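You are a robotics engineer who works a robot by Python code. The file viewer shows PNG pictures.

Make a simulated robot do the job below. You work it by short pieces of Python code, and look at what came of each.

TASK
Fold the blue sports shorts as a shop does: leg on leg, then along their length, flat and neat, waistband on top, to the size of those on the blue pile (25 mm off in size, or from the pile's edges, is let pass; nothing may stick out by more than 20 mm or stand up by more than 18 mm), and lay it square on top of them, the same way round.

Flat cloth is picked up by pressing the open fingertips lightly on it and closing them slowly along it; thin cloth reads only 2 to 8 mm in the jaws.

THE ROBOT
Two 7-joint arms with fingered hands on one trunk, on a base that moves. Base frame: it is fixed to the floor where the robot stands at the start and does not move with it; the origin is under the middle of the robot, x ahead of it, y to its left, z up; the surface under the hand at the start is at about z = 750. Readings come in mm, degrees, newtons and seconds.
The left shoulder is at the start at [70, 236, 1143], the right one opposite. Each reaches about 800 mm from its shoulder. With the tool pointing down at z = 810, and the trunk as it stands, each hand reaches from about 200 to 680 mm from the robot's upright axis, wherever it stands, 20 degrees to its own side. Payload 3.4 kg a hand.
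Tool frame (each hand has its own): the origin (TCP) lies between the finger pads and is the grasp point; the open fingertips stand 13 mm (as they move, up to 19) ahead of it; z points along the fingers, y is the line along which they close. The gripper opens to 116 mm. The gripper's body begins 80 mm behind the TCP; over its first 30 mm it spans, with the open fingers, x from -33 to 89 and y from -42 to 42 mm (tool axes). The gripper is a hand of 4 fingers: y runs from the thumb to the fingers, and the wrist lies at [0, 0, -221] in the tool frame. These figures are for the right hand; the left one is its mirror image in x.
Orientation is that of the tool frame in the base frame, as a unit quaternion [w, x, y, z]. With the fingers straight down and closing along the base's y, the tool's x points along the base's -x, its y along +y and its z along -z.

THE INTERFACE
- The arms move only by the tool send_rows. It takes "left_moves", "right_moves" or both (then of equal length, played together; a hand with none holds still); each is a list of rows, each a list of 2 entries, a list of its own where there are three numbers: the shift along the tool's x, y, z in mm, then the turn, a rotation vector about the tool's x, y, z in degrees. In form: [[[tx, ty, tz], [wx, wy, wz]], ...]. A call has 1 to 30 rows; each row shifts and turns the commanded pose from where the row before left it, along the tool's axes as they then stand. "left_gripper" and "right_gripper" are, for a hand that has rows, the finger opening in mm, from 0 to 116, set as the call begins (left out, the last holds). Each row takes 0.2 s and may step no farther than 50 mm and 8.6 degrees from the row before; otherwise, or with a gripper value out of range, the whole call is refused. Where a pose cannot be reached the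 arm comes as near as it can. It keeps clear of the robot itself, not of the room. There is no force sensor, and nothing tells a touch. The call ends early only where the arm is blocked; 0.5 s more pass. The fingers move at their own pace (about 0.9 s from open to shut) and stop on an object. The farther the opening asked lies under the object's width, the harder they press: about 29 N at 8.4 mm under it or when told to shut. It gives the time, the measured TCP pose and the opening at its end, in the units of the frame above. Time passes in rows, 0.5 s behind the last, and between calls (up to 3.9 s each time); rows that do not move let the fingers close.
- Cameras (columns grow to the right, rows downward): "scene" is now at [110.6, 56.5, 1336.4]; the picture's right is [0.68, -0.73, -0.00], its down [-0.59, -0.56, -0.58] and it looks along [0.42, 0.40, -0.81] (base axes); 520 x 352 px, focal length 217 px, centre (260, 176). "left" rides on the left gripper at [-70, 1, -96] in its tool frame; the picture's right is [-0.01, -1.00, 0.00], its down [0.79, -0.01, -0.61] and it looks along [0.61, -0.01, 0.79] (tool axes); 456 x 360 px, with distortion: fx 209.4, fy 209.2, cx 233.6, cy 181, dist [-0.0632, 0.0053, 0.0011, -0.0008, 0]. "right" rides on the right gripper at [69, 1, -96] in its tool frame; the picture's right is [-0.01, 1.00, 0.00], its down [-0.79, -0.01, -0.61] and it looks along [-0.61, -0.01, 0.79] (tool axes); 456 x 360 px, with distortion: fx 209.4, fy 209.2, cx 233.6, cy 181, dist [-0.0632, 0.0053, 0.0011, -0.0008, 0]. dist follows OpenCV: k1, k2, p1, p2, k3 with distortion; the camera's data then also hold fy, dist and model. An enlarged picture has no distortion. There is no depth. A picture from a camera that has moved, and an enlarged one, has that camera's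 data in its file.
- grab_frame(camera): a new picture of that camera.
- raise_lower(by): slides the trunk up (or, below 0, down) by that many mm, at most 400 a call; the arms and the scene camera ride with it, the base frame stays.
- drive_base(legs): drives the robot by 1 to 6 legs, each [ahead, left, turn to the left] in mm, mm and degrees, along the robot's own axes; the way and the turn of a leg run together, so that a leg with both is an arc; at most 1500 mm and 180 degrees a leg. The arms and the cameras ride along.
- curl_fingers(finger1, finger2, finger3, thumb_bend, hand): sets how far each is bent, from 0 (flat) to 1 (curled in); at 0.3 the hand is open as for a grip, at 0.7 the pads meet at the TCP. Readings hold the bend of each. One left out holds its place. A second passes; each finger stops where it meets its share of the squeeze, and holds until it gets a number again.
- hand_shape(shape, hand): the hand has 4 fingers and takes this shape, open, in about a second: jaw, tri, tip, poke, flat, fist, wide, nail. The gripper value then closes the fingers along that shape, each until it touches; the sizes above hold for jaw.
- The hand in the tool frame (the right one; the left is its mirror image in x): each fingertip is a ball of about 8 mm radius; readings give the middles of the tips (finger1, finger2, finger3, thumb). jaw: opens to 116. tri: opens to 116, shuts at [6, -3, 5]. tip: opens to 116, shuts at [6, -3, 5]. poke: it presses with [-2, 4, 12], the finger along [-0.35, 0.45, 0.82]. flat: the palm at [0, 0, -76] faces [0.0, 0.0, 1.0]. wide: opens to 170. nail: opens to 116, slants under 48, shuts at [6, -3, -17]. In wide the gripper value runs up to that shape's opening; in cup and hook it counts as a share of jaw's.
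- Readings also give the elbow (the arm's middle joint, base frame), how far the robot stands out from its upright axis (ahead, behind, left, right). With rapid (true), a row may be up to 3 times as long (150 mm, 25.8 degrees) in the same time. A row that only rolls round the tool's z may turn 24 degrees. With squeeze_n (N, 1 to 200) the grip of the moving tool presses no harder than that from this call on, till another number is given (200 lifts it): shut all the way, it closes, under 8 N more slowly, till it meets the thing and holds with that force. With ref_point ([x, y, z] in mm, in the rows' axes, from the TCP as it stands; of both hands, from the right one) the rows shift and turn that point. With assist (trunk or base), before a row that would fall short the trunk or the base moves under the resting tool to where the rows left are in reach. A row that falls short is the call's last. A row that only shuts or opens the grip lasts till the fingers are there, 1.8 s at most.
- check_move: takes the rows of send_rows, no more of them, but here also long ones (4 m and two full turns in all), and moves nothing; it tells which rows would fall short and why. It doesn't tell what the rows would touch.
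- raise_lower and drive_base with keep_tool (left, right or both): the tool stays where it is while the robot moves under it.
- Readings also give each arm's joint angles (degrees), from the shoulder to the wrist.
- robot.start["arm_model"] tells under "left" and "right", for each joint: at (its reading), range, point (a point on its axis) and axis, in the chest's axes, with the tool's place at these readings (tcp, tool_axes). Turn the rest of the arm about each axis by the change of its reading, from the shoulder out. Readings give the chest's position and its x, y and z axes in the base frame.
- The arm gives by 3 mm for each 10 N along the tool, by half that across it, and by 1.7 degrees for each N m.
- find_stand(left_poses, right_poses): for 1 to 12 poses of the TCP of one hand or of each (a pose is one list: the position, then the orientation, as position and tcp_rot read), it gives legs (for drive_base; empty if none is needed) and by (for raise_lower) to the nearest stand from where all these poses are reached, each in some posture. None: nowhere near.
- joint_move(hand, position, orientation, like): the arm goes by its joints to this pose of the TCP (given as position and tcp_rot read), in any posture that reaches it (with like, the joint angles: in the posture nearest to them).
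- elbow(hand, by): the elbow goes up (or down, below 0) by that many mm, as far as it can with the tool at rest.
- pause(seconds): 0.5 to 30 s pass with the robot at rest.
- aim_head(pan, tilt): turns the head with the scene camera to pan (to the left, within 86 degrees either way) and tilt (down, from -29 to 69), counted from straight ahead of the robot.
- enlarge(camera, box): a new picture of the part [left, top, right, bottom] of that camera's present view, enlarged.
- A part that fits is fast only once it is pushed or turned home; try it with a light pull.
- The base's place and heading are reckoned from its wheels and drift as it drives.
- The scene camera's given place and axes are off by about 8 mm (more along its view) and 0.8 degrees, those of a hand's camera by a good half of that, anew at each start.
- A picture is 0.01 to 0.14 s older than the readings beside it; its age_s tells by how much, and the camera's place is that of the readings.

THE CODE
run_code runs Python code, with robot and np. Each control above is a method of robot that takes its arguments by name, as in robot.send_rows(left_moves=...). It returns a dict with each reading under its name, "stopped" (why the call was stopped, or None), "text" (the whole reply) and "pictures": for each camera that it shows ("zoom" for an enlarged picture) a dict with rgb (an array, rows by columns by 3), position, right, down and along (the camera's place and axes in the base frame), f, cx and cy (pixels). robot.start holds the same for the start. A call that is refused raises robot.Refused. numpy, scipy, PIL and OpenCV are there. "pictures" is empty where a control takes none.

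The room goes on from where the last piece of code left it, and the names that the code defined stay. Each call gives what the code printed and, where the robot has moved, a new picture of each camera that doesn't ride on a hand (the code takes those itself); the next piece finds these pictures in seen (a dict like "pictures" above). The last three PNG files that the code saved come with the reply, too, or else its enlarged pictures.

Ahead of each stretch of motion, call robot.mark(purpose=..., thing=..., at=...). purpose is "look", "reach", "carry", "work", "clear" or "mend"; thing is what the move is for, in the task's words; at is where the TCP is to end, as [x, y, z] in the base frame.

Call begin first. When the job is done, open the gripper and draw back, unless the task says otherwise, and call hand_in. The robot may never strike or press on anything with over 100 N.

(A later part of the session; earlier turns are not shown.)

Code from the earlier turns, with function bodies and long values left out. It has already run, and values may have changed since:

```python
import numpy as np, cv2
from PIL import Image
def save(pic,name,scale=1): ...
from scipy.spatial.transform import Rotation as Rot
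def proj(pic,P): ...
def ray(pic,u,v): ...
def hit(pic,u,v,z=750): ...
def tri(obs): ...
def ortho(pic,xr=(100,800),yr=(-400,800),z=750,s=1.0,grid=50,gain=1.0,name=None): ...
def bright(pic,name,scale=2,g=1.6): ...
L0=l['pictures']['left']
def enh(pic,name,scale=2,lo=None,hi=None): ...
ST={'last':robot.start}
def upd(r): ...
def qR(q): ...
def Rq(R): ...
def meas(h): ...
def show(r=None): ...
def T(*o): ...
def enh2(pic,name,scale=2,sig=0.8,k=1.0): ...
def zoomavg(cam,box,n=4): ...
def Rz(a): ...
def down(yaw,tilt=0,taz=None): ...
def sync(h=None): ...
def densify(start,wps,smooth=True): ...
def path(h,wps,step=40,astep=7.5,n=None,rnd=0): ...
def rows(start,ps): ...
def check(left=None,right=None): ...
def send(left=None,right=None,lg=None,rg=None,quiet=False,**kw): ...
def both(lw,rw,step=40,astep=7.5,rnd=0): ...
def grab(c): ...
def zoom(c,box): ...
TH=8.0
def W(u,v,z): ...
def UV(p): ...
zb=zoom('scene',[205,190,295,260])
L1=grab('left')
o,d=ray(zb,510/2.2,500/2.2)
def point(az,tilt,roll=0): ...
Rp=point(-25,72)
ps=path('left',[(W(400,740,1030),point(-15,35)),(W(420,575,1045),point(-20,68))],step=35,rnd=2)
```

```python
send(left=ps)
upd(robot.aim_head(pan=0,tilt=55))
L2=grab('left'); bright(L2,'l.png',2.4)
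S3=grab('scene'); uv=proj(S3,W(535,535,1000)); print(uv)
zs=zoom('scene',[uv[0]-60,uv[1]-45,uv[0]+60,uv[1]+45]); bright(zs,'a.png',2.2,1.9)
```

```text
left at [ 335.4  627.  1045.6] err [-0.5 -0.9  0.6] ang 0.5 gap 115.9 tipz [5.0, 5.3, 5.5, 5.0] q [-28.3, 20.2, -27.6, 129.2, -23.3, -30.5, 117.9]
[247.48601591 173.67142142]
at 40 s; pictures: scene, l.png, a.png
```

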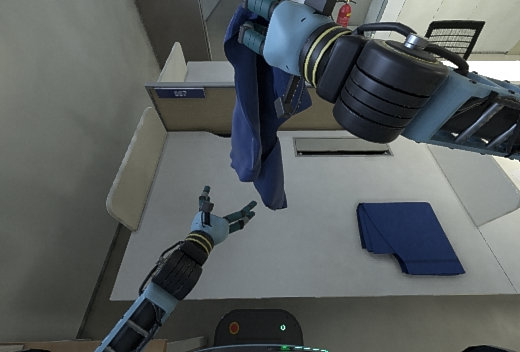

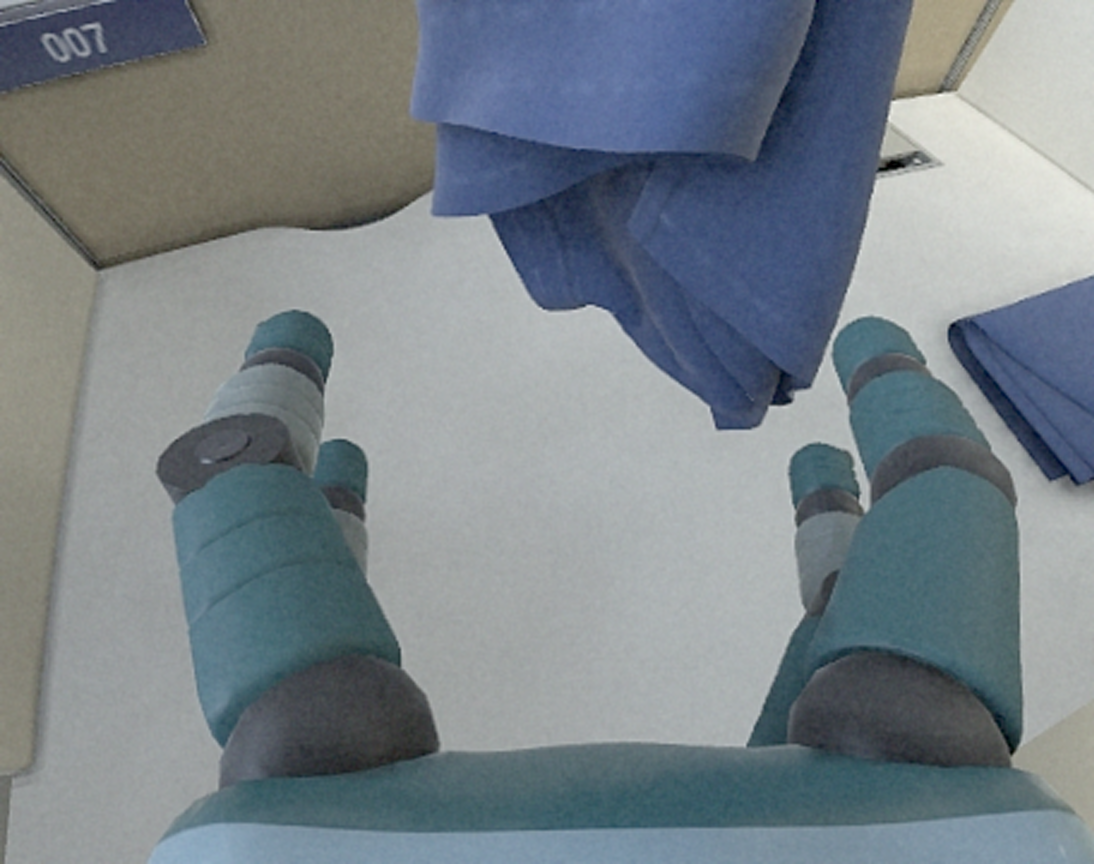

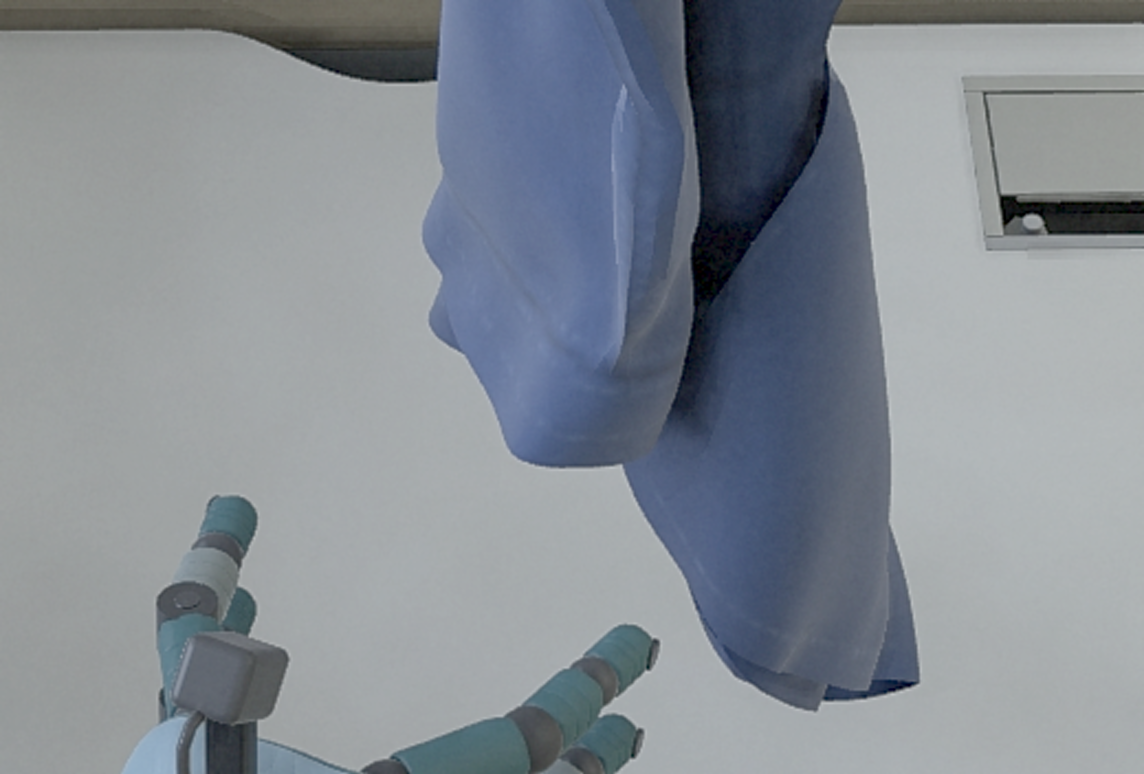

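```python
def epi(picA,u,v,picB,zs):
    return [(z,np.round(proj(picB,hit(picA,u,v,z)),1)) for z in zs]
print('right end',T((L2,752,160,2.4),(zs,648,458,2.2)))
P,e=T((L2,752,160,2.4),(zs,648,458,2.2)); print(UV(P))
for uu,vv in[(520,458),(580,467),(648,458),(610,372),(430,250),(432,325)]:
    print((uu,vv),[(z,list(np.round(proj(L2,hit(zs,uu/2.2,vv/2.2,z))*2.4)),list(UV(hit(zs,uu/2.2,vv/2.2,z))[:2])) for z in(1060,1040,1020,1000,980)])
zl=zoom('left',[150,0,400,190]); bright(zl,'l.png',2.4,1.3)
```

```text
right end (array([ 383.9,  565.7, 1074.1]), array([1.6, 1.6]))
[ 458.9  506.8 1074.1]
(520, 458) [(1060, [np.float64(593.0), np.float64(226.0)], [np.float64(466.4), np.float64(547.9)]), (1040, [np.float64(567.0), np.float64(256.0)], [np.float64(479.6), np.float64(550.0)]), (1020, [np.float64(548.0), np.float64(279.0)], [np.float64(492.8), np.float64(552.2)]), (1000, [np.float64(534.0), np.float64(296.0)], [np.float64(506.0), np.float64(554.3)]), (980, [np.float64(522.0), np.float64(310.0)], [np.float64(519.2), np.float64(556.4)])]
(580, 467) [(1060, [np.float64(664.0), np.float64(219.0)], [np.float64(463.0), np.float64(528.3)]), (1040, [np.float64(631.0), np.float64(249.0)], [np.float64(476.0), np.float64(529.7)]), (1020, [np.float64(607.0), np.float64(272.0)], [np.float64(489.1), np.float64(531.1)]), (1000, [np.float64(587.0), np.float64(290.0)], [np.float64(502.1), np.float64(532.4)]), (980, [np.float64(572.0), np.float64(304.0)], [np.float64(515.2), np.float64(533.8)])]
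(648, 458) [(1060, [np.float64(727.0), np.float64(196.0)], [np.float64(466.5), np.float64(506.4)]), (1040, [np.float64(689.0), np.float64(228.0)], [np.float64(479.7), np.float64(506.9)]), (1020, [np.float64(660.0), np.float64(251.0)], [np.float64(492.9), np.float64(507.4)]), (1000, [np.float64(638.0), np.float64(270.0)], [np.float64(506.1), np.float64(507.9)]), (980, [np.float64(620.0), np.float64(285.0)], [np.float64(519.3), np.float64(508.4)])]
(610, 372) [(1060, [np.float64(636.0), np.float64(142.0)], [np.float64(500.9), np.float64(519.6)]), (1040, [np.float64(609.0), np.float64(176.0)], [np.float64(515.5), np.float64(520.6)]), (1020, [np.float64(589.0), np.float64(202.0)], [np.float64(530.0), np.float64(521.6)]), (1000, [np.float64(573.0), np.float64(223.0)], [np.float64(544.6), np.float64(522.7)]), (980, [np.float64(560.0), np.float64(240.0)], [np.float64(559.1), np.float64(523.7)])]
(430, 250) [(1060, [np.float64(403.0), np.float64(99.0)], [np.float64(553.7), np.float64(584.0)]), (1040, [np.float64(399.0), np.float64(134.0)], [np.float64(570.3), np.float64(587.6)]), (1020, [np.float64(396.0), np.float64(162.0)], [np.float64(586.9), np.float64(591.2)]), (1000, [np.float64(394.0), np.float64(184.0)], [np.float64(603.6), np.float64(594.7)]), (980, [np.float64(393.0), np.float64(202.0)], [np.float64(620.2), np.float64(598.3)])]
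(432, 325) [(1060, [np.float64(431.0), np.float64(145.0)], [np.float64(520.6), np.float64(580.7)]), (1040, [np.float64(425.0), np.float64(179.0)], [np.float64(535.9), np.float64(584.1)]), (1020, [np.float64(420.0), np.float64(206.0)], [np.float64(551.2), np.float64(587.6)]), (1000, [np.float64(416.0), np.float64(227.0)], [np.float64(566.6), np.float64(591.0)]), (980, [np.float64(413.0), np.float64(244.0)], [np.float64(581.9), np.float64(594.4)])]
at 40 s; pictures: l.png
```

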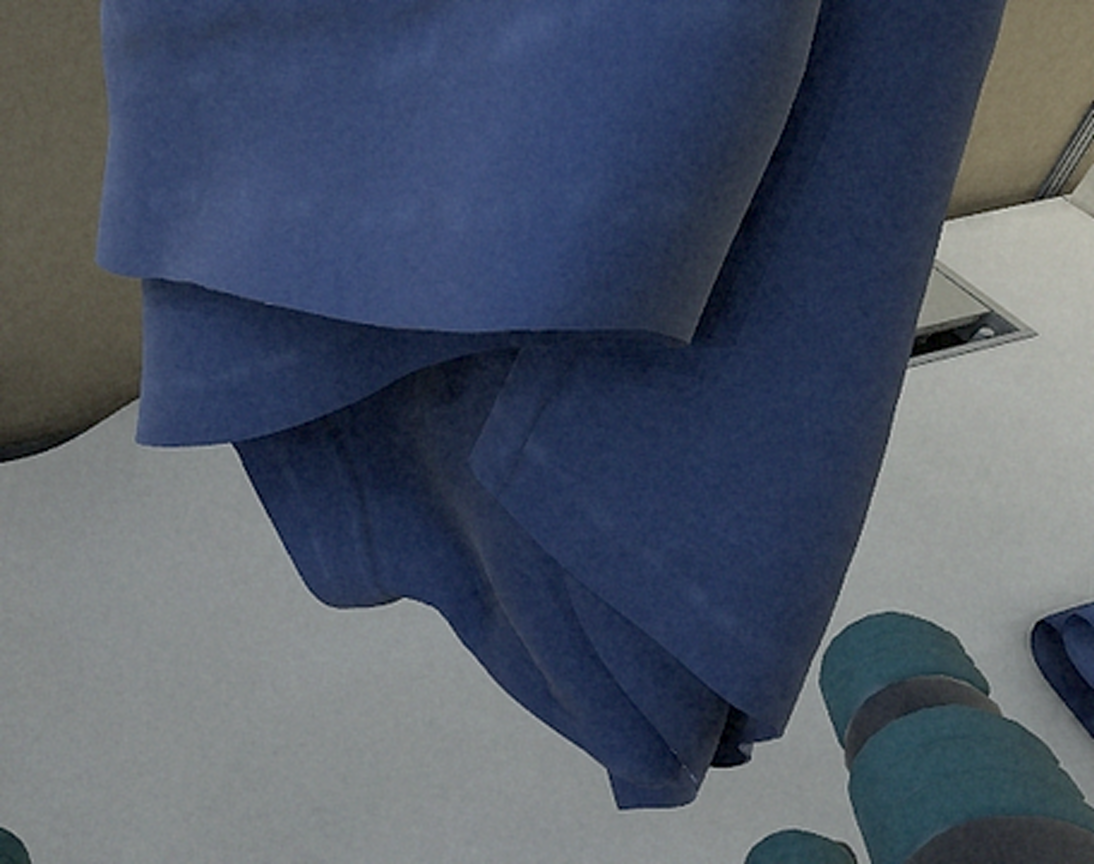

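```python
def curve3d(picA,ptsA,sA,picB,polyB,sB,zr):
    polyB=np.array(polyB,float)/sB
    t=np.linspace(0,len(polyB)-1,400); B=np.stack([np.interp(t,np.arange(len(polyB)),polyB[:,k]) for k in(0,1)],1)
    out=[]
    for u,v in ptsA:
        best=None
        for z in np.arange(zr[0],zr[1],1.0):
            P=hit(picA,u/sA,v/sA,z); d=np.min(np.linalg.norm(B-proj(picB,P),axis=1))
            if best is None or d<best[0]: best=(d,P)
        out.append(best[1]); print((u,v),UV(best[1]),round(best[0],1))
    return out
edge=[(100,265),(140,277),(220,293),(300,313),(400,328),(500,331),(600,329),(650,332),(692,344)]
curve3d(zs,[(440,280),(465,355),(490,400),(508,450),(540,465),(580,467),(620,463),(650,456)],2.2,zl,edge,2.4,(1030,1140))
print('seam at band',[ (z,UV(hit(zs,610/2.2,372/2.2,z))) for z in(1120,1130,1140)])
print('other leg',UV(T((zs,817,710,2.2),(zl,660,807,2.4))[0]),UV(T((zs,870,690,2.2),(zl,781,737,2.4))[0]))
for az in(15,5):
    Rg=point(az,80); d=Rg.apply([0,0,1]); G=W(478,532,1118)
    c=check(left=path('left',[(G-75*d,Rg),(G,Rg)],step=30,rnd=1))
```

```text
(440, 280) [ 541.8  579.8 1058. ] 0.2
(465, 355) [ 499.   566.8 1072. ] 0.9
(490, 400) [ 476.   556.6 1079. ] 0.3
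(508, 450) [ 449.5  548.5 1090. ] 0.3
(540, 465) [ 442.8  538.3 1092. ] 1.0
(580, 467) [ 444.7  526.4 1088. ] 0.1
(620, 463) [ 450.8  514.6 1081. ] 0.1
(650, 456) [ 458.   505.5 1074. ] 5.8
seam at band [(1120, array([ 457.2,  516.6, 1120. ])), (1130, array([ 449.9,  516.1, 1130. ])), (1140, array([ 442.7,  515.6, 1140. ]))]
other leg [464.2 441.4 889.1] [450.4 425.4 939.3]
every row is in reach
left fingertips at the last pose, as now bent (base frame): [[379.0, 656.0, 1137.0], [373.0, 654.0, 1100.0], [424.0, 532.0, 1100.0], [430.0, 534.0, 1137.0]]
every row is in reach
left fingertips at the last pose, as now bent (base frame): [[390.0, 658.0, 1137.0], [384.0, 657.0, 1100.0], [413.0, 528.0, 1099.0], [420.0, 530.0, 1137.0]]
at 40 s; pictures: scene
```

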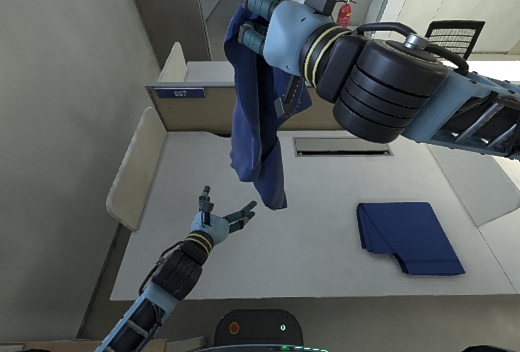

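```python
Rg=point(15,80); d=Rg.apply([0,0,1]); G=W(476,531,1116)
send(left=path('left',[(W(405,535,1105),point(5,78)),(G-62*d,Rg)],step=30,rnd=1),lg=88)
L3=grab('left'); bright(L3,'l.png',2.4)
S3=grab('scene'); uv=proj(S3,W(460,525,1110))
zs=zoom('scene',[uv[0]-60,uv[1]-45,uv[0]+60,uv[1]+45]); bright(zs,'a.png',2.2,1.9)
```

```text
left at [ 339.6  566.5 1127.5] err [-1.7 -1.7  0.7] ang 0.2 gap 87.7 tipz [4.5, 4.0, 5.4, 5.3] q [-17.9, -4.6, -54.0, 113.3, -89.5, -66.3, 158.2]
at 45 s; pictures: scene, l.png, a.png
```

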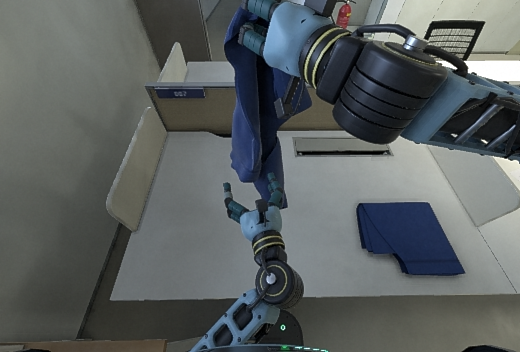

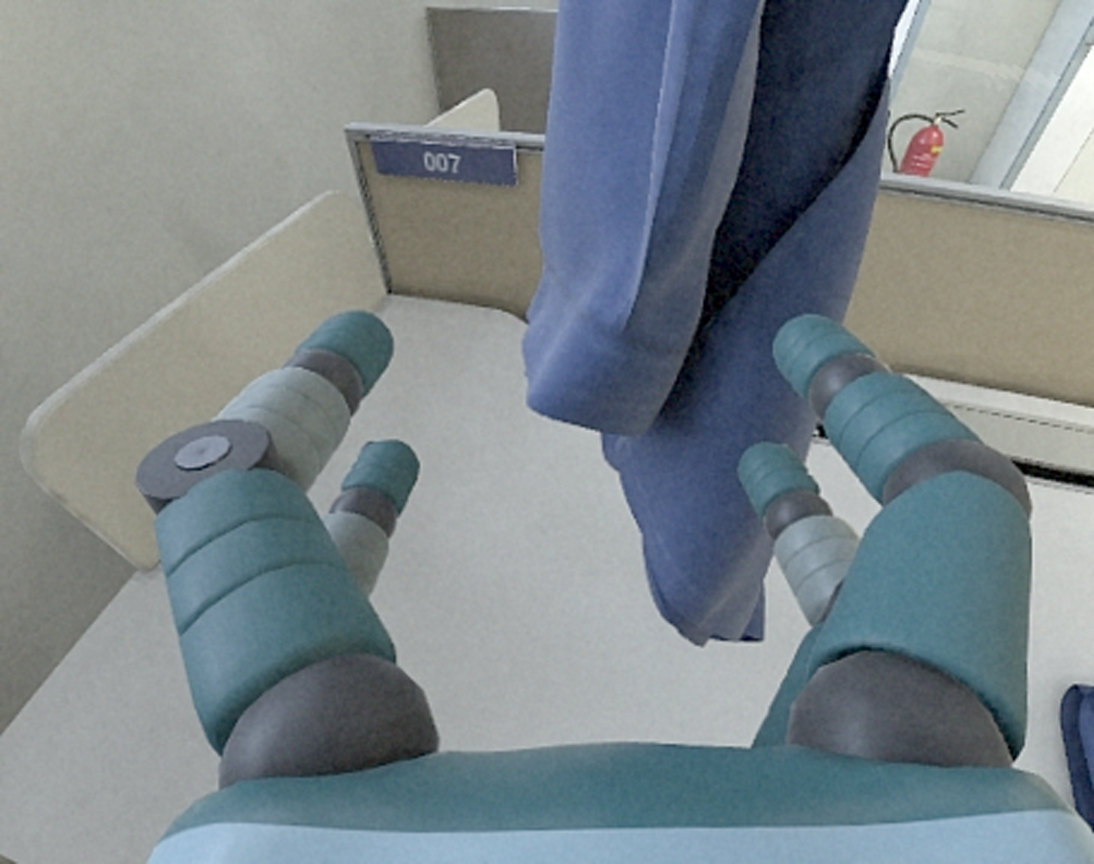

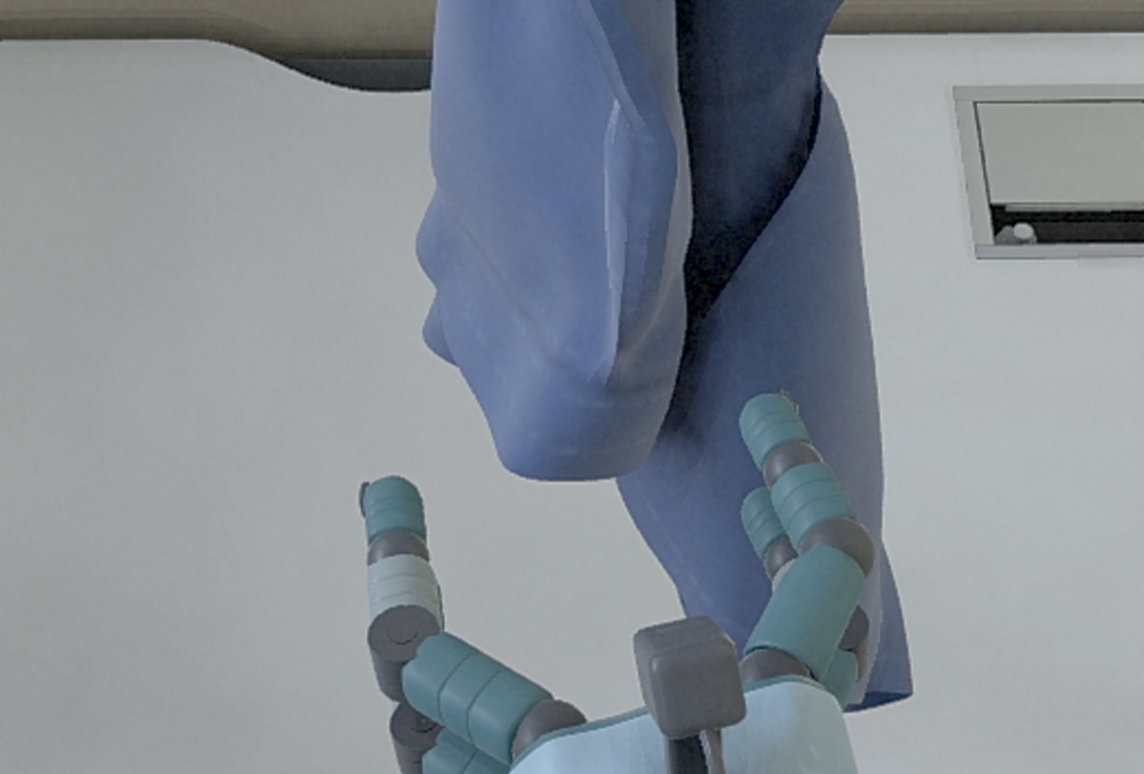

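```python
print(UV(T((L3,621,335,2.4),(zs,603,386,2.2))[0]), T((L3,621,335,2.4),(zs,603,386,2.2))[1])
print(UV(T((L3,648,432,2.4),(zs,645,465,2.2))[0]), UV(T((L3,530,408,2.4),(zs,505,465,2.2))[0]))
print('pocket end',UV(T((L3,660,110,2.4),(zs,612,110,2.2))[0]))
print('other leg edge',UV(T((L3,708,310,2.4),(zs,688,330,2.2))[0]))
for s in(0,):
  for y in(-52,52):
    for x in(-19,19): print(UV(G+Rg.apply([x,y,5])))
```

```text
[ 450.9  510.4 1128. ] [4.7 4.7]
[ 432.9  498.  1111.9] [ 460.1  542.8 1078.3]
pocket end [ 521.   510.8 1168.4]
other leg edge [ 466.8  486.7 1131.9]
[ 497.4  482.9 1133.8]
[ 491.   481.2 1096.4]
[ 470.5  583.4 1133.8]
[ 464.1  581.6 1096.4]
at 45 s; pictures: none, as the robot has not moved
```

```python
G=W(472,528,1116)
send(left=path('left',[(G,Rg)],step=20),lg=80)
L3=grab('left'); bright(L3,'l.png',2.4)
zs=zoom('scene',[uv[0]-60,uv[1]-45,uv[0]+60,uv[1]+45]); bright(zs,'a.png',2.2,1.9)
```

```text
left at [ 391.8  586.7 1117.1] err [-2.1 -1.9  1.1] ang 0.2 gap 78.7 tipz [3.2, 3.8, 4.4, 5.2] q [-11.4, -6.5, -46.7, 108.2, -83.2, -61.5, 157.4]
at 47 s; pictures: scene, l.png, a.png
```

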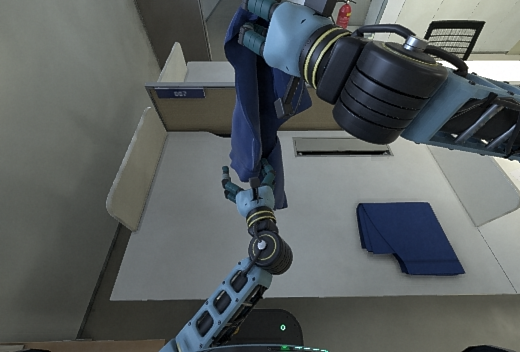

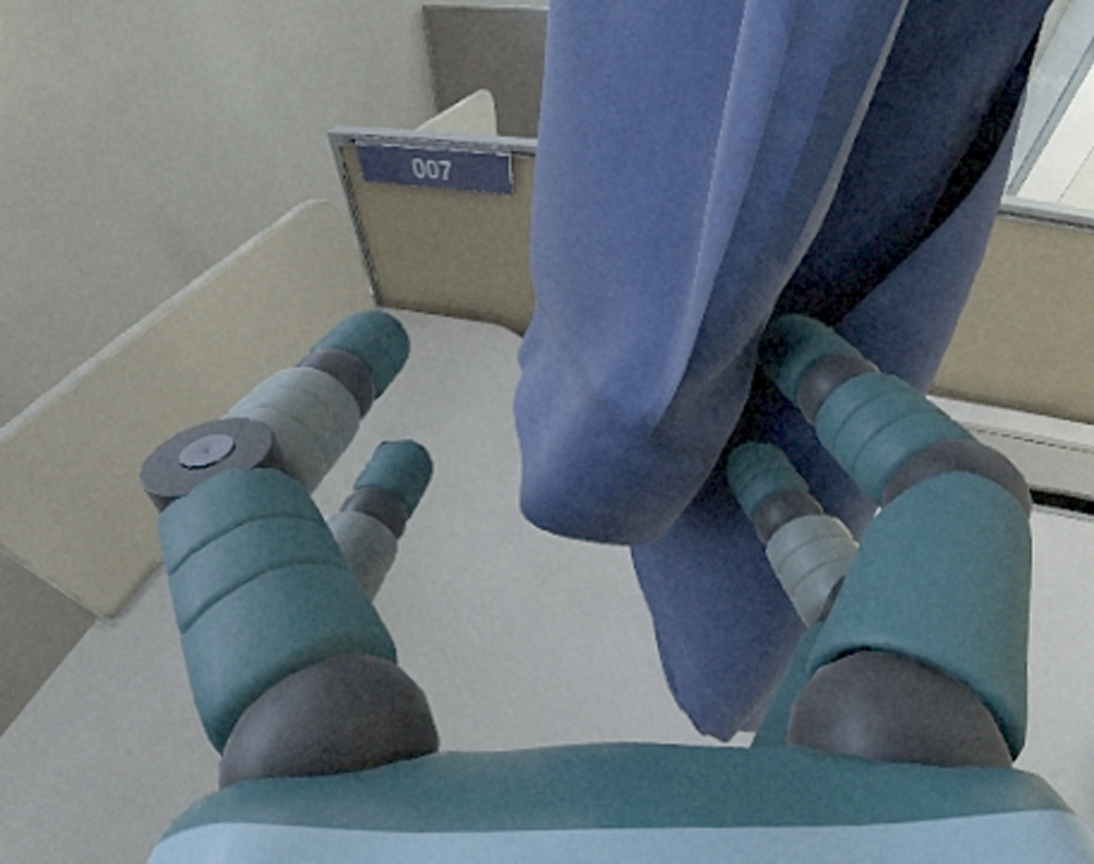

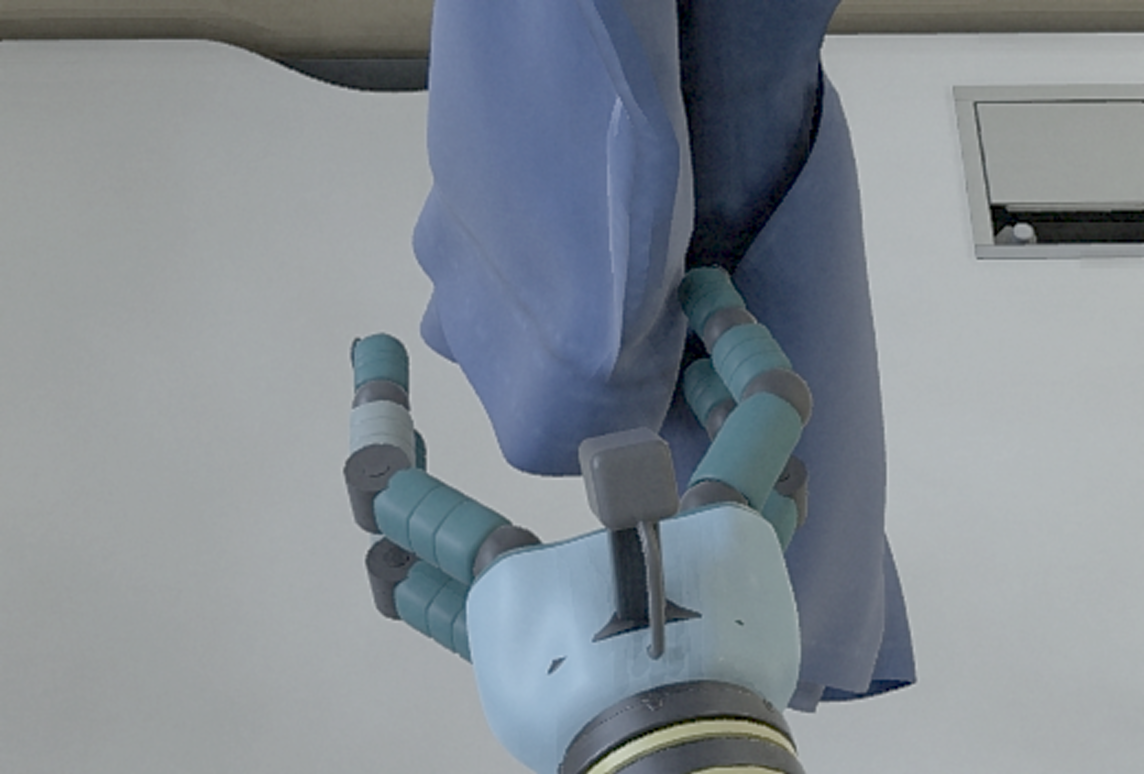

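```python
yv=Rg.apply([0,1,0]); print(UV(yv*100))
send(left=[(G-4*yv+2*d,Rg),(G-8*yv+4*d,Rg),(G-8*yv+4*d,Rg),(G-8*yv+4*d,Rg)],lg=0); print(ST['last']['left_fingertips'])
L3=grab('left'); bright(L3,'l.png',2.4)
```

```text
[-25.9  96.6  -0. ]
left at [ 398.4  581.2 1116. ] err [-2.3 -1.5  0.7] ang 0.4 gap 16.7 tipz [4.8, 5.1, 4.6, 4.4] q [-10.2, -7.7, -46.6, 106.2, -83.3, -61.5, 157.7]
[[-18.6, 17.3, 4.8], [19.1, 16.6, 5.1], [19.2, -18.3, 4.6], [-19.6, -15.4, 4.4]]
at 51 s; pictures: scene, l.png
```

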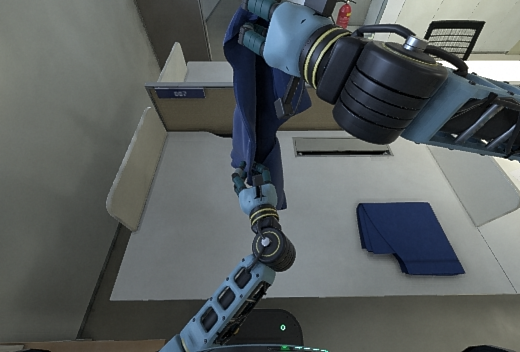

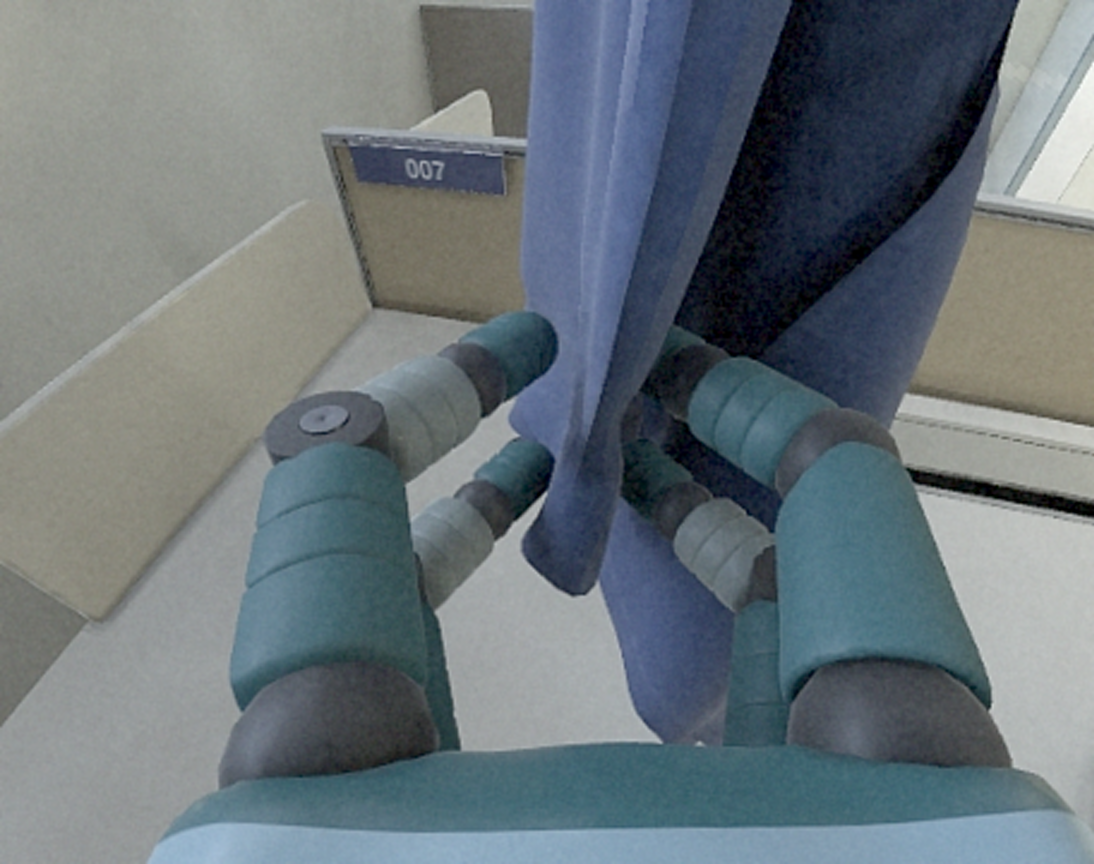

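```python
r=robot.grab_frame(camera='left'); print(r['text']); bright(r['pictures']['left'],'l.png',2.4)
```

```text
taken
at 55 s; pictures: l.png
```

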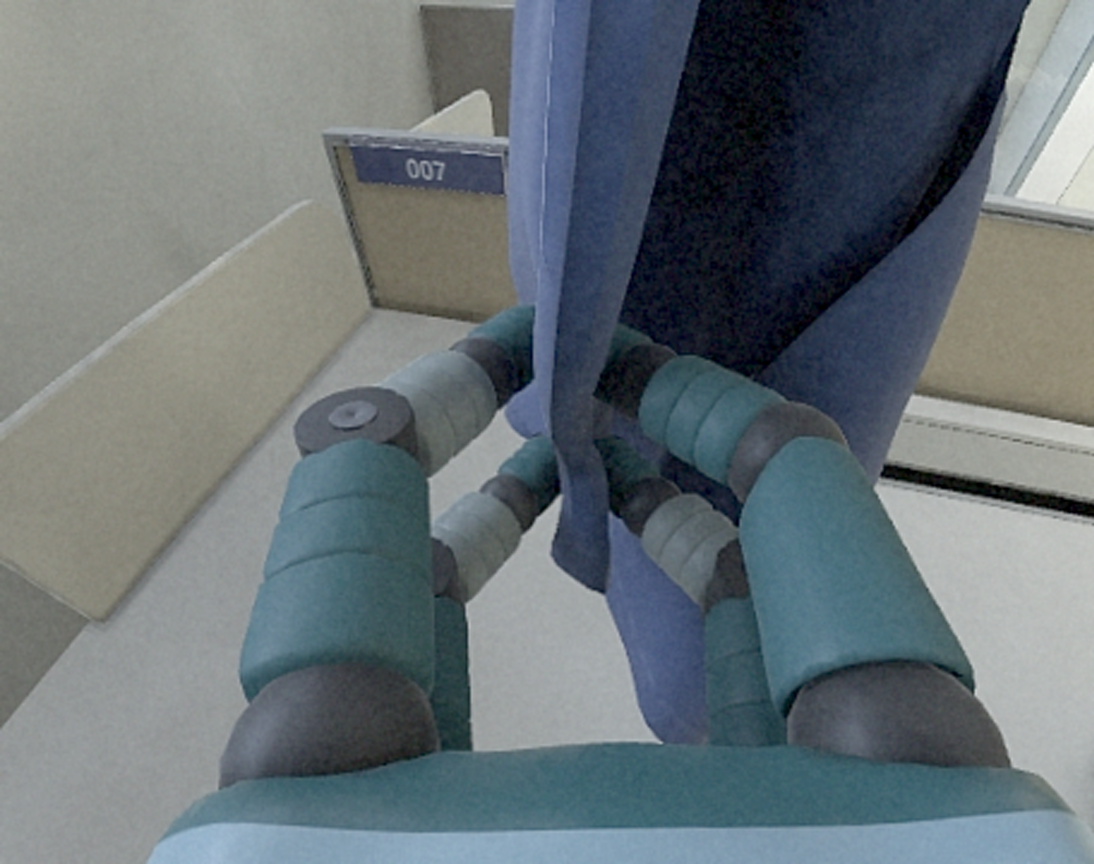

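```python
lw=[(W(490,620,1230),point(0,72,45)),(W(490,660,1380),point(-5,60,90))]
rw=[(W(505,410,1425),point(20,76,0)),(W(490,325,1380),point(5,60,0))]
pl,pr=both(lw,rw,step=25,astep=6,rnd=2)
print(len(pl),[round(float(np.linalg.norm(a[0]-b[0]))) for a,b in zip(pl,pr)])
c=check(left=pl,right=pr)
```

```text
17 [314, 303, 294, 288, 283, 282, 282, 283, 284, 284, 284, 286, 292, 299, 309, 321, 335]
left hand would fall short: row 11, 12, 13, 14, 15, 16, 17 (row 11: joint 4 at its end (1 is at the shoulder); short by 19.0 mm and 6.0 degrees; another posture of the arm reaches the last pose; with assist the robot looks for a place from which the rows are in reach)
left fingertips at the last pose, as now bent (base frame): [[406.0, 702.0, 1389.0], [401.0, 740.0, 1386.0], [392.0, 739.0, 1372.0], [395.0, 701.0, 1380.0]]
right fingertips at the last pose, as now bent (base frame): [[435.0, 395.0, 1362.0], [450.0, 401.0, 1396.0], [454.0, 385.0, 1396.0], [436.0, 387.0, 1362.0]]
at 55 s; pictures: scene
```

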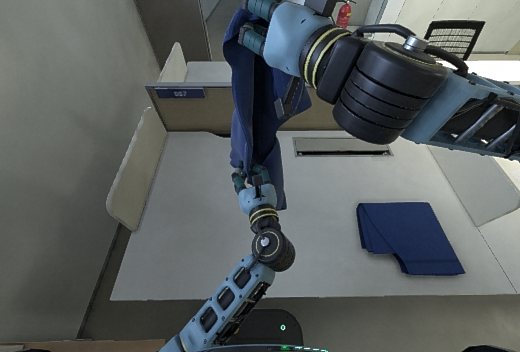

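```python
AM=robot.start['arm_model']
def fk(h,q):
    m=AM[h]; R=Rot.identity(); t=np.zeros(3); pts=[]
    for i in range(7):
        ax=np.array(m['axis'][i]);ax=ax/np.linalg.norm(ax); p=np.array(m['point'][i])
        pts.append(R.apply(p)+t)
        Ri=Rot.from_rotvec(ax*np.radians(q[i]-m['at'][i])); ti=p-Ri.apply(p)
        t=R.apply(ti)+t; R=R*Ri
    return R.apply(m['tcp'])+t, R*Rot.from_matrix(np.array(m['tool_axes']).T), np.array(pts)
for q4 in(2,20,60,90,120,144):
    q=list(AM['left']['at']); q[3]=q4; p,R,pts=fk('left',q); print(q4,np.linalg.norm(pts[5]-pts[1]))
lw=[(W(530,620,1230),point(0,62,45)),(W(560,660,1380),point(-5,50,90))]
rw=[(W(545,410,1425),point(20,70,0)),(W(560,325,1380),point(5,50,0))]
pl,pr=both(lw,rw,step=25,astep=6,rnd=2)
c=check(left=pl,right=pr)
```

```text
2 577.9035376880585
20 578.2092975378789
60 528.5841462817817
90 449.0590948560009
120 339.1722645110738
144 234.5996625503164
every row is in reach
left fingertips at the last pose, as now bent (base frame): [[476.0, 712.0, 1386.0], [471.0, 749.0, 1384.0], [460.0, 749.0, 1372.0], [464.0, 711.0, 1379.0]]
right fingertips at the last pose, as now bent (base frame): [[501.0, 404.0, 1363.0], [521.0, 412.0, 1394.0], [525.0, 395.0, 1394.0], [502.0, 396.0, 1364.0]]
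at 55 s; pictures: scene
```

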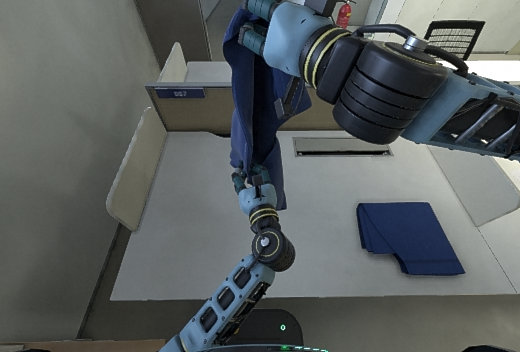

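```python
robot.mark(purpose='work',thing='blue sports shorts',at=list(W(560,660,1380)))
send(left=pl,right=pr); show()
S4=grab('scene'); bright(S4,'s.png',2.5,1.6)
```

```text
left at [ 460.8  730.7 1381.2] err [-1.9 -0.8  1.2] ang 0.3 gap 0.0 tipz [7.9, 7.4, 5.9, 3.3] q [58.4, 16.7, -20.3, 116.8, 24.5, -115.6, 26.9]
right at [ 508.8  398.2 1381.3] err [-0.5 -1.6  1.3] ang 0.5 gap 0.0 tipz [6.0, 2.9, 2.4, 4.8] q [102.3, 53.4, -74.9, 117.2, 64.6, -82.6, -31.3]
t 59.1 stopped None base [-64.9, 492.8, 8.3] chest [-62.4, 489.7, 1372.6]
left [460.8, 730.7, 1381.2] [0.289, 0.624, 0.657, 0.308] gap 0.0 q [58.4, 16.7, -20.3, 116.8, 24.5, -115.6, 26.9] elb [197.0, 835.0, 1257.0]
right [508.8, 398.2, 1381.3] [0.423, -0.1, 0.899, 0.047] gap 0.0 q [102.3, 53.4, -74.9, 117.2, 64.6, -82.6, -31.3] elb [242.0, 90.0, 1419.0]
at 60 s; pictures: scene, s.png
```

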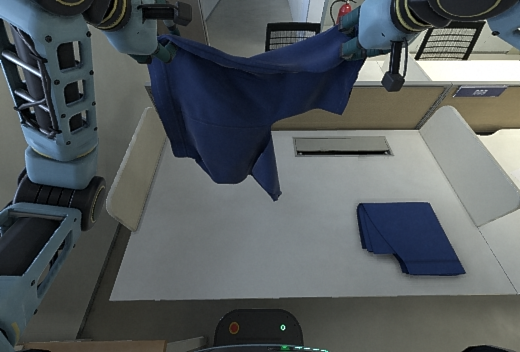

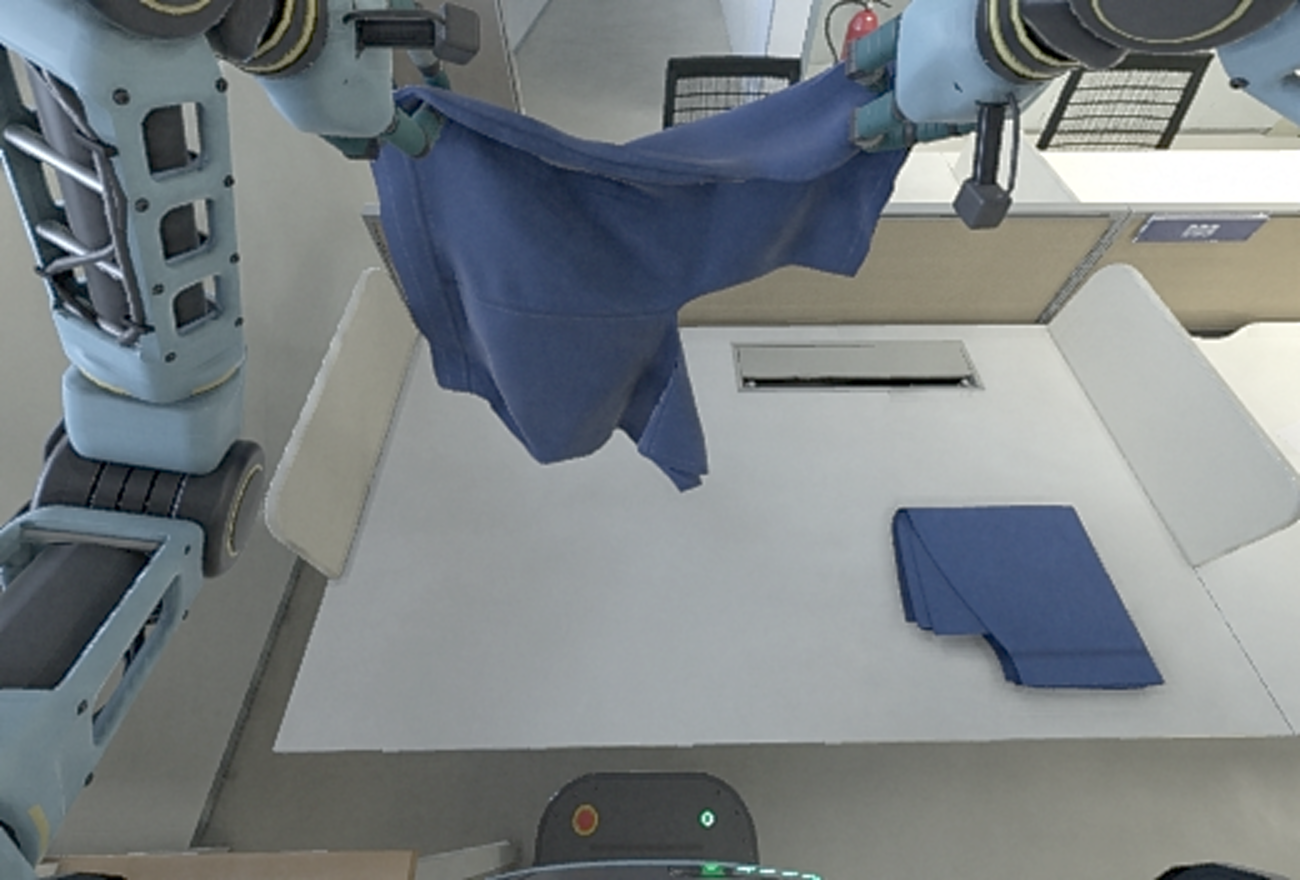

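```python
def orthoG(pic,fun,ar,br,s=1.0,grid=50,gain=1.0,name=None,ret=False):
    """rows: a from ar[1] down to ar[0]; cols: b from br[1] down to br[0]"""
    A,B=np.meshgrid(np.arange(ar[1],ar[0],-1/s),np.arange(br[1],br[0],-1/s),indexing='ij')
    pics=pic if isinstance(pic,list) else [pic]
    im=np.zeros(A.shape+(3,),np.uint8)
    for pc in pics:
        uv=np.nan_to_num(proj(pc,fun(A,B)),nan=-100).astype(np.float32)
        t=cv2.remap(np.ascontiguousarray(pc['rgb']).astype(np.uint8),uv[...,0],uv[...,1],cv2.INTER_CUBIC,borderMode=cv2.BORDER_REPLICATE)
        H,Wd=pc['rgb'].shape[:2]; ok=(uv[...,0]>0)&(uv[...,0]<Wd-1)&(uv[...,1]>0)&(uv[...,1]<H-1)
        im[ok]=t[ok]
    raw=im.copy()
    if gain!=1: im=(255*(im/255.)**(1/gain)).astype(np.uint8)
    if grid:
        ov=im.copy(); As=range(int(np.ceil(ar[0]/grid)*grid),int(ar[1])+1,grid); Bs=range(int(np.ceil(br[0]/grid)*grid),int(br[1])+1,grid)
        for x in As: r=int(round((ar[1]-x)*s)); cv2.line(ov,(0,r),(im.shape[1],r),(255,255,0),1)
        for y in Bs: c=int(round((br[1]-y)*s)); cv2.line(ov,(c,0),(c,im.shape[0]),(255,255,0),1)
        im=cv2.addWeighted(ov,0.2,im,0.8,0)
        for x in As: r=int(round((ar[1]-x)*s)); cv2.putText(im,str(x),(2,r-2),0,0.42,(255,40,40),1)
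        for y in Bs: c=int(round((br[1]-y)*s)); cv2.putText(im,str(y),(c+2,12),0,0.42,(255,40,40),1)
    if name: Image.fromarray(im).save(name)
    return (im,raw) if ret else None
def Wv(U,V,Z):
    a=np.radians(TH); U,V,Z=np.broadcast_arrays(U,V,Z); return np.stack([U*np.cos(a)-V*np.sin(a),U*np.sin(a)+V*np.cos(a),Z.astype(float)],-1)
def top(pic,ur,vr,z=752,**k): return orthoG(pic,lambda A,B:Wv(A,B,z),ur,vr,**k)
zh=zoom('scene',[125,15,385,210]); bright(zh,'a.png',2.4,2.0)
orthoG(zh,lambda A,B:Wv(570,B,A),(750,1450),(200,800),s=1.4,gain=2.0,name='o.png')
zp=zoomavg('scene',[345,190,480,285],3); top(zp,(200,640),(-280,180),z=770,s=2.2,gain=1.8,name='o2.png')
```

```text
at 66 s; pictures: a.png, o.png, o2.png
```

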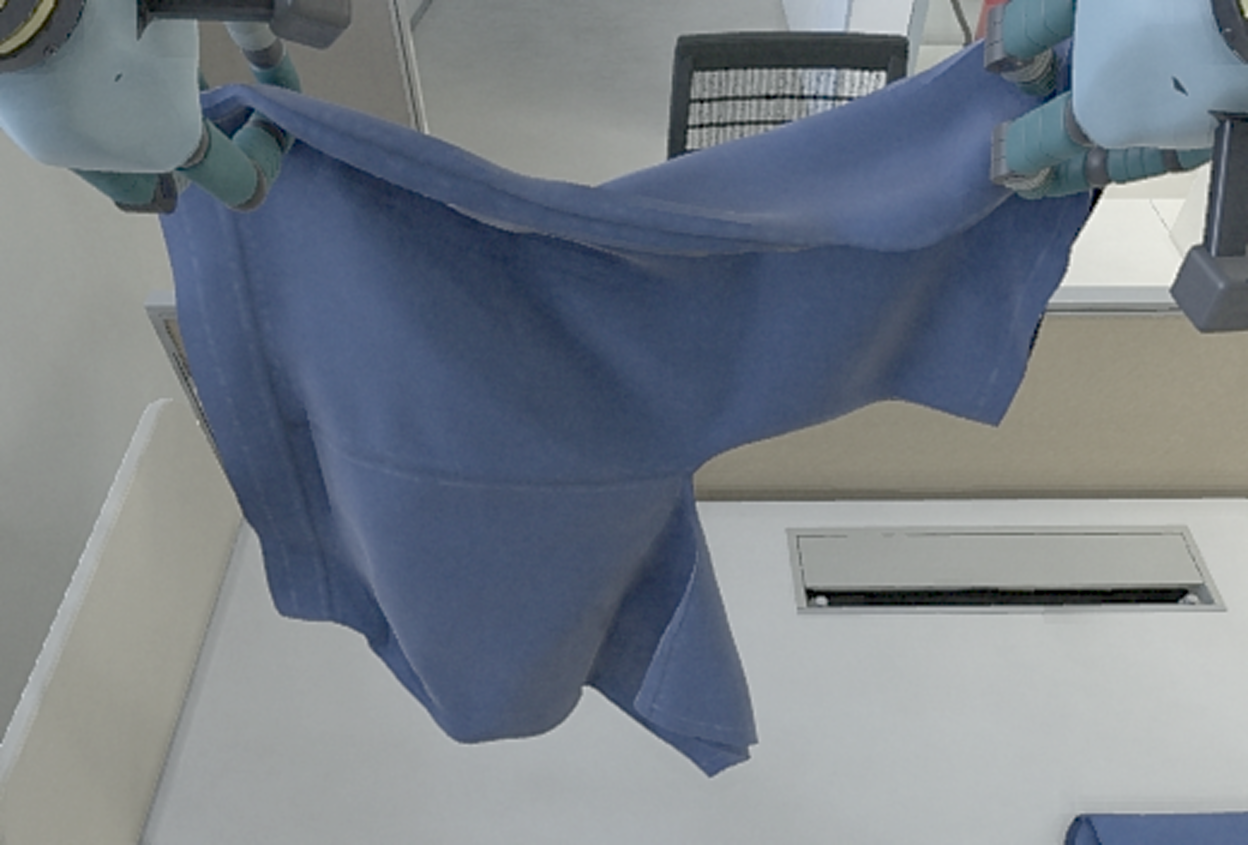

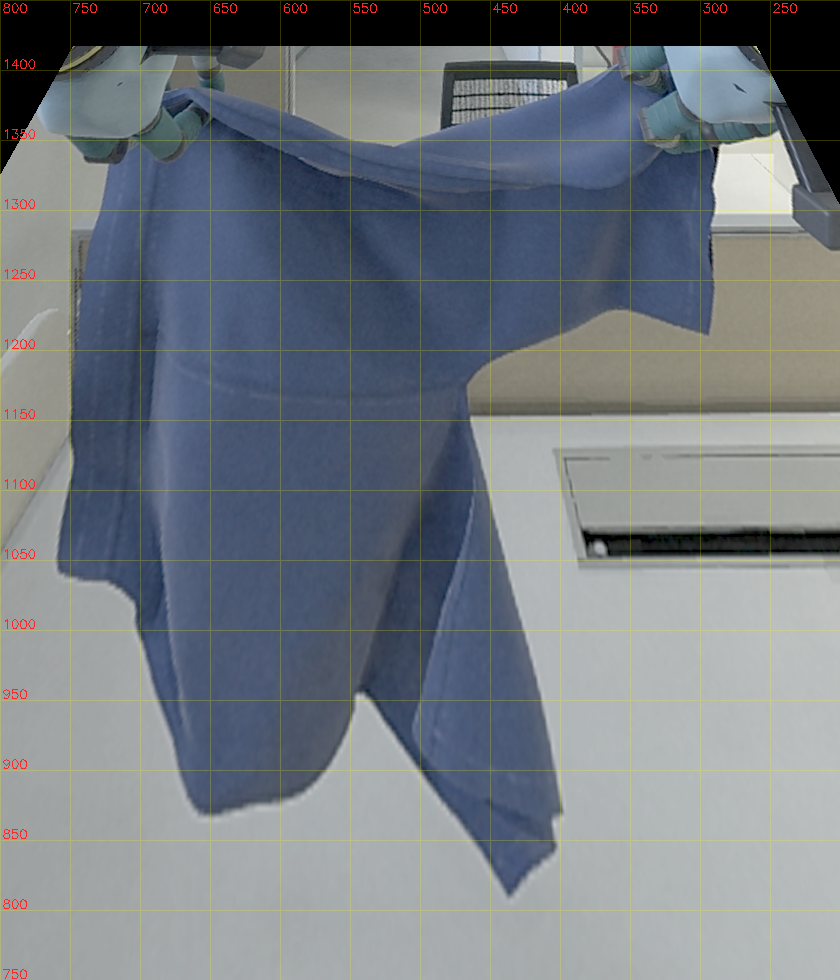

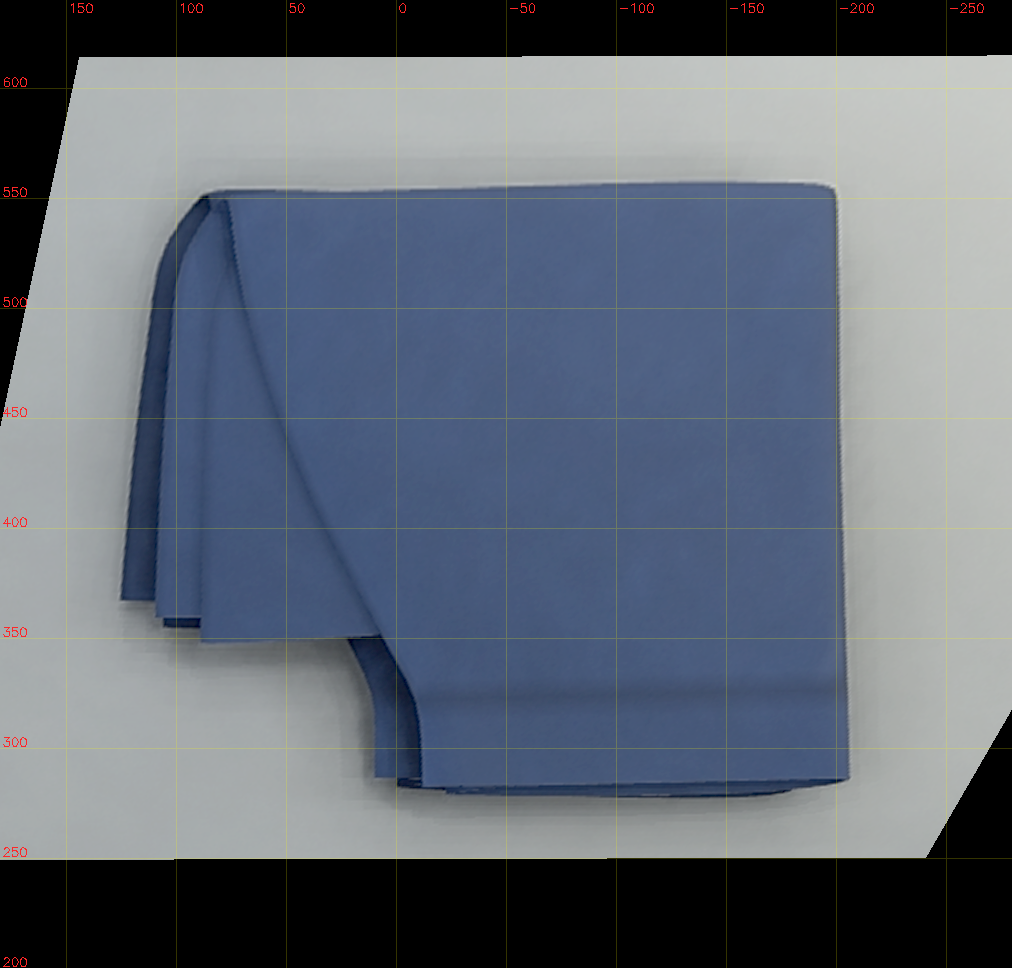

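```python
print('robot',UV([-64.9,492.8,0]))
for u,v in[(640,305),(665,345),(700,400)]:
    o,d=ray(L1,u/2,v/2); o=UV(o); d=UV(d*1000)/1000
    print(np.round(o+d*(497-o[1])/d[1]))
# base outline and desk edge
for u,v in[(537,850),(757,850),(650,772)]: print('base',[UV(hit(S4,u/2.5,v/2.5,z)) for z in(150,300)])
for u,v in[(275,751),(650,745),(1290,735),(390,325),(1045,323),(330,580),(740,390),(985,390),(415,852)]: print('desk',UV(hit(S4,u/2.5,v/2.5,750)))
show()
```

```text
robot [  4.3 497.    0. ]
[-48. 497. 311.]
[-51. 497. 462.]
[-51. 497. 620.]
base [array([ 76.9, 729.2, 150. ]), array([ 83.1, 704.2, 300. ])]
base [array([ 78.1, 271.4, 150. ]), array([ 84.1, 294.9, 300. ])]
base [array([216.2, 494.3, 150. ]), array([207.6, 494.2, 300. ])]
desk [204.  984.2 750. ]
desk [212.1 494.  750. ]
desk [ 225.7 -354.3  750. ]
desk [ 998.1 1052.5  750. ]
desk [1006.9 -351.3  750. ]
desk [434.8 990.4 750. ]
desk [818.8 320.  750. ]
desk [ 819.7 -157.5  750. ]
desk [ 99.3 774.9 750. ]
t 59.1 stopped None base [-64.9, 492.8, 8.3] chest [-62.4, 489.7, 1372.6]
left [460.8, 730.7, 1381.2] [0.289, 0.624, 0.657, 0.308] gap 0.0 q [58.4, 16.7, -20.3, 116.8, 24.5, -115.6, 26.9] elb [197.0, 835.0, 1257.0]
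right [508.8, 398.2, 1381.3] [0.423, -0.1, 0.899, 0.047] gap 0.0 q [102.3, 53.4, -74.9, 117.2, 64.6, -82.6, -31.3] elb [242.0, 90.0, 1419.0]
at 66 s; pictures: none, as the robot has not moved
```

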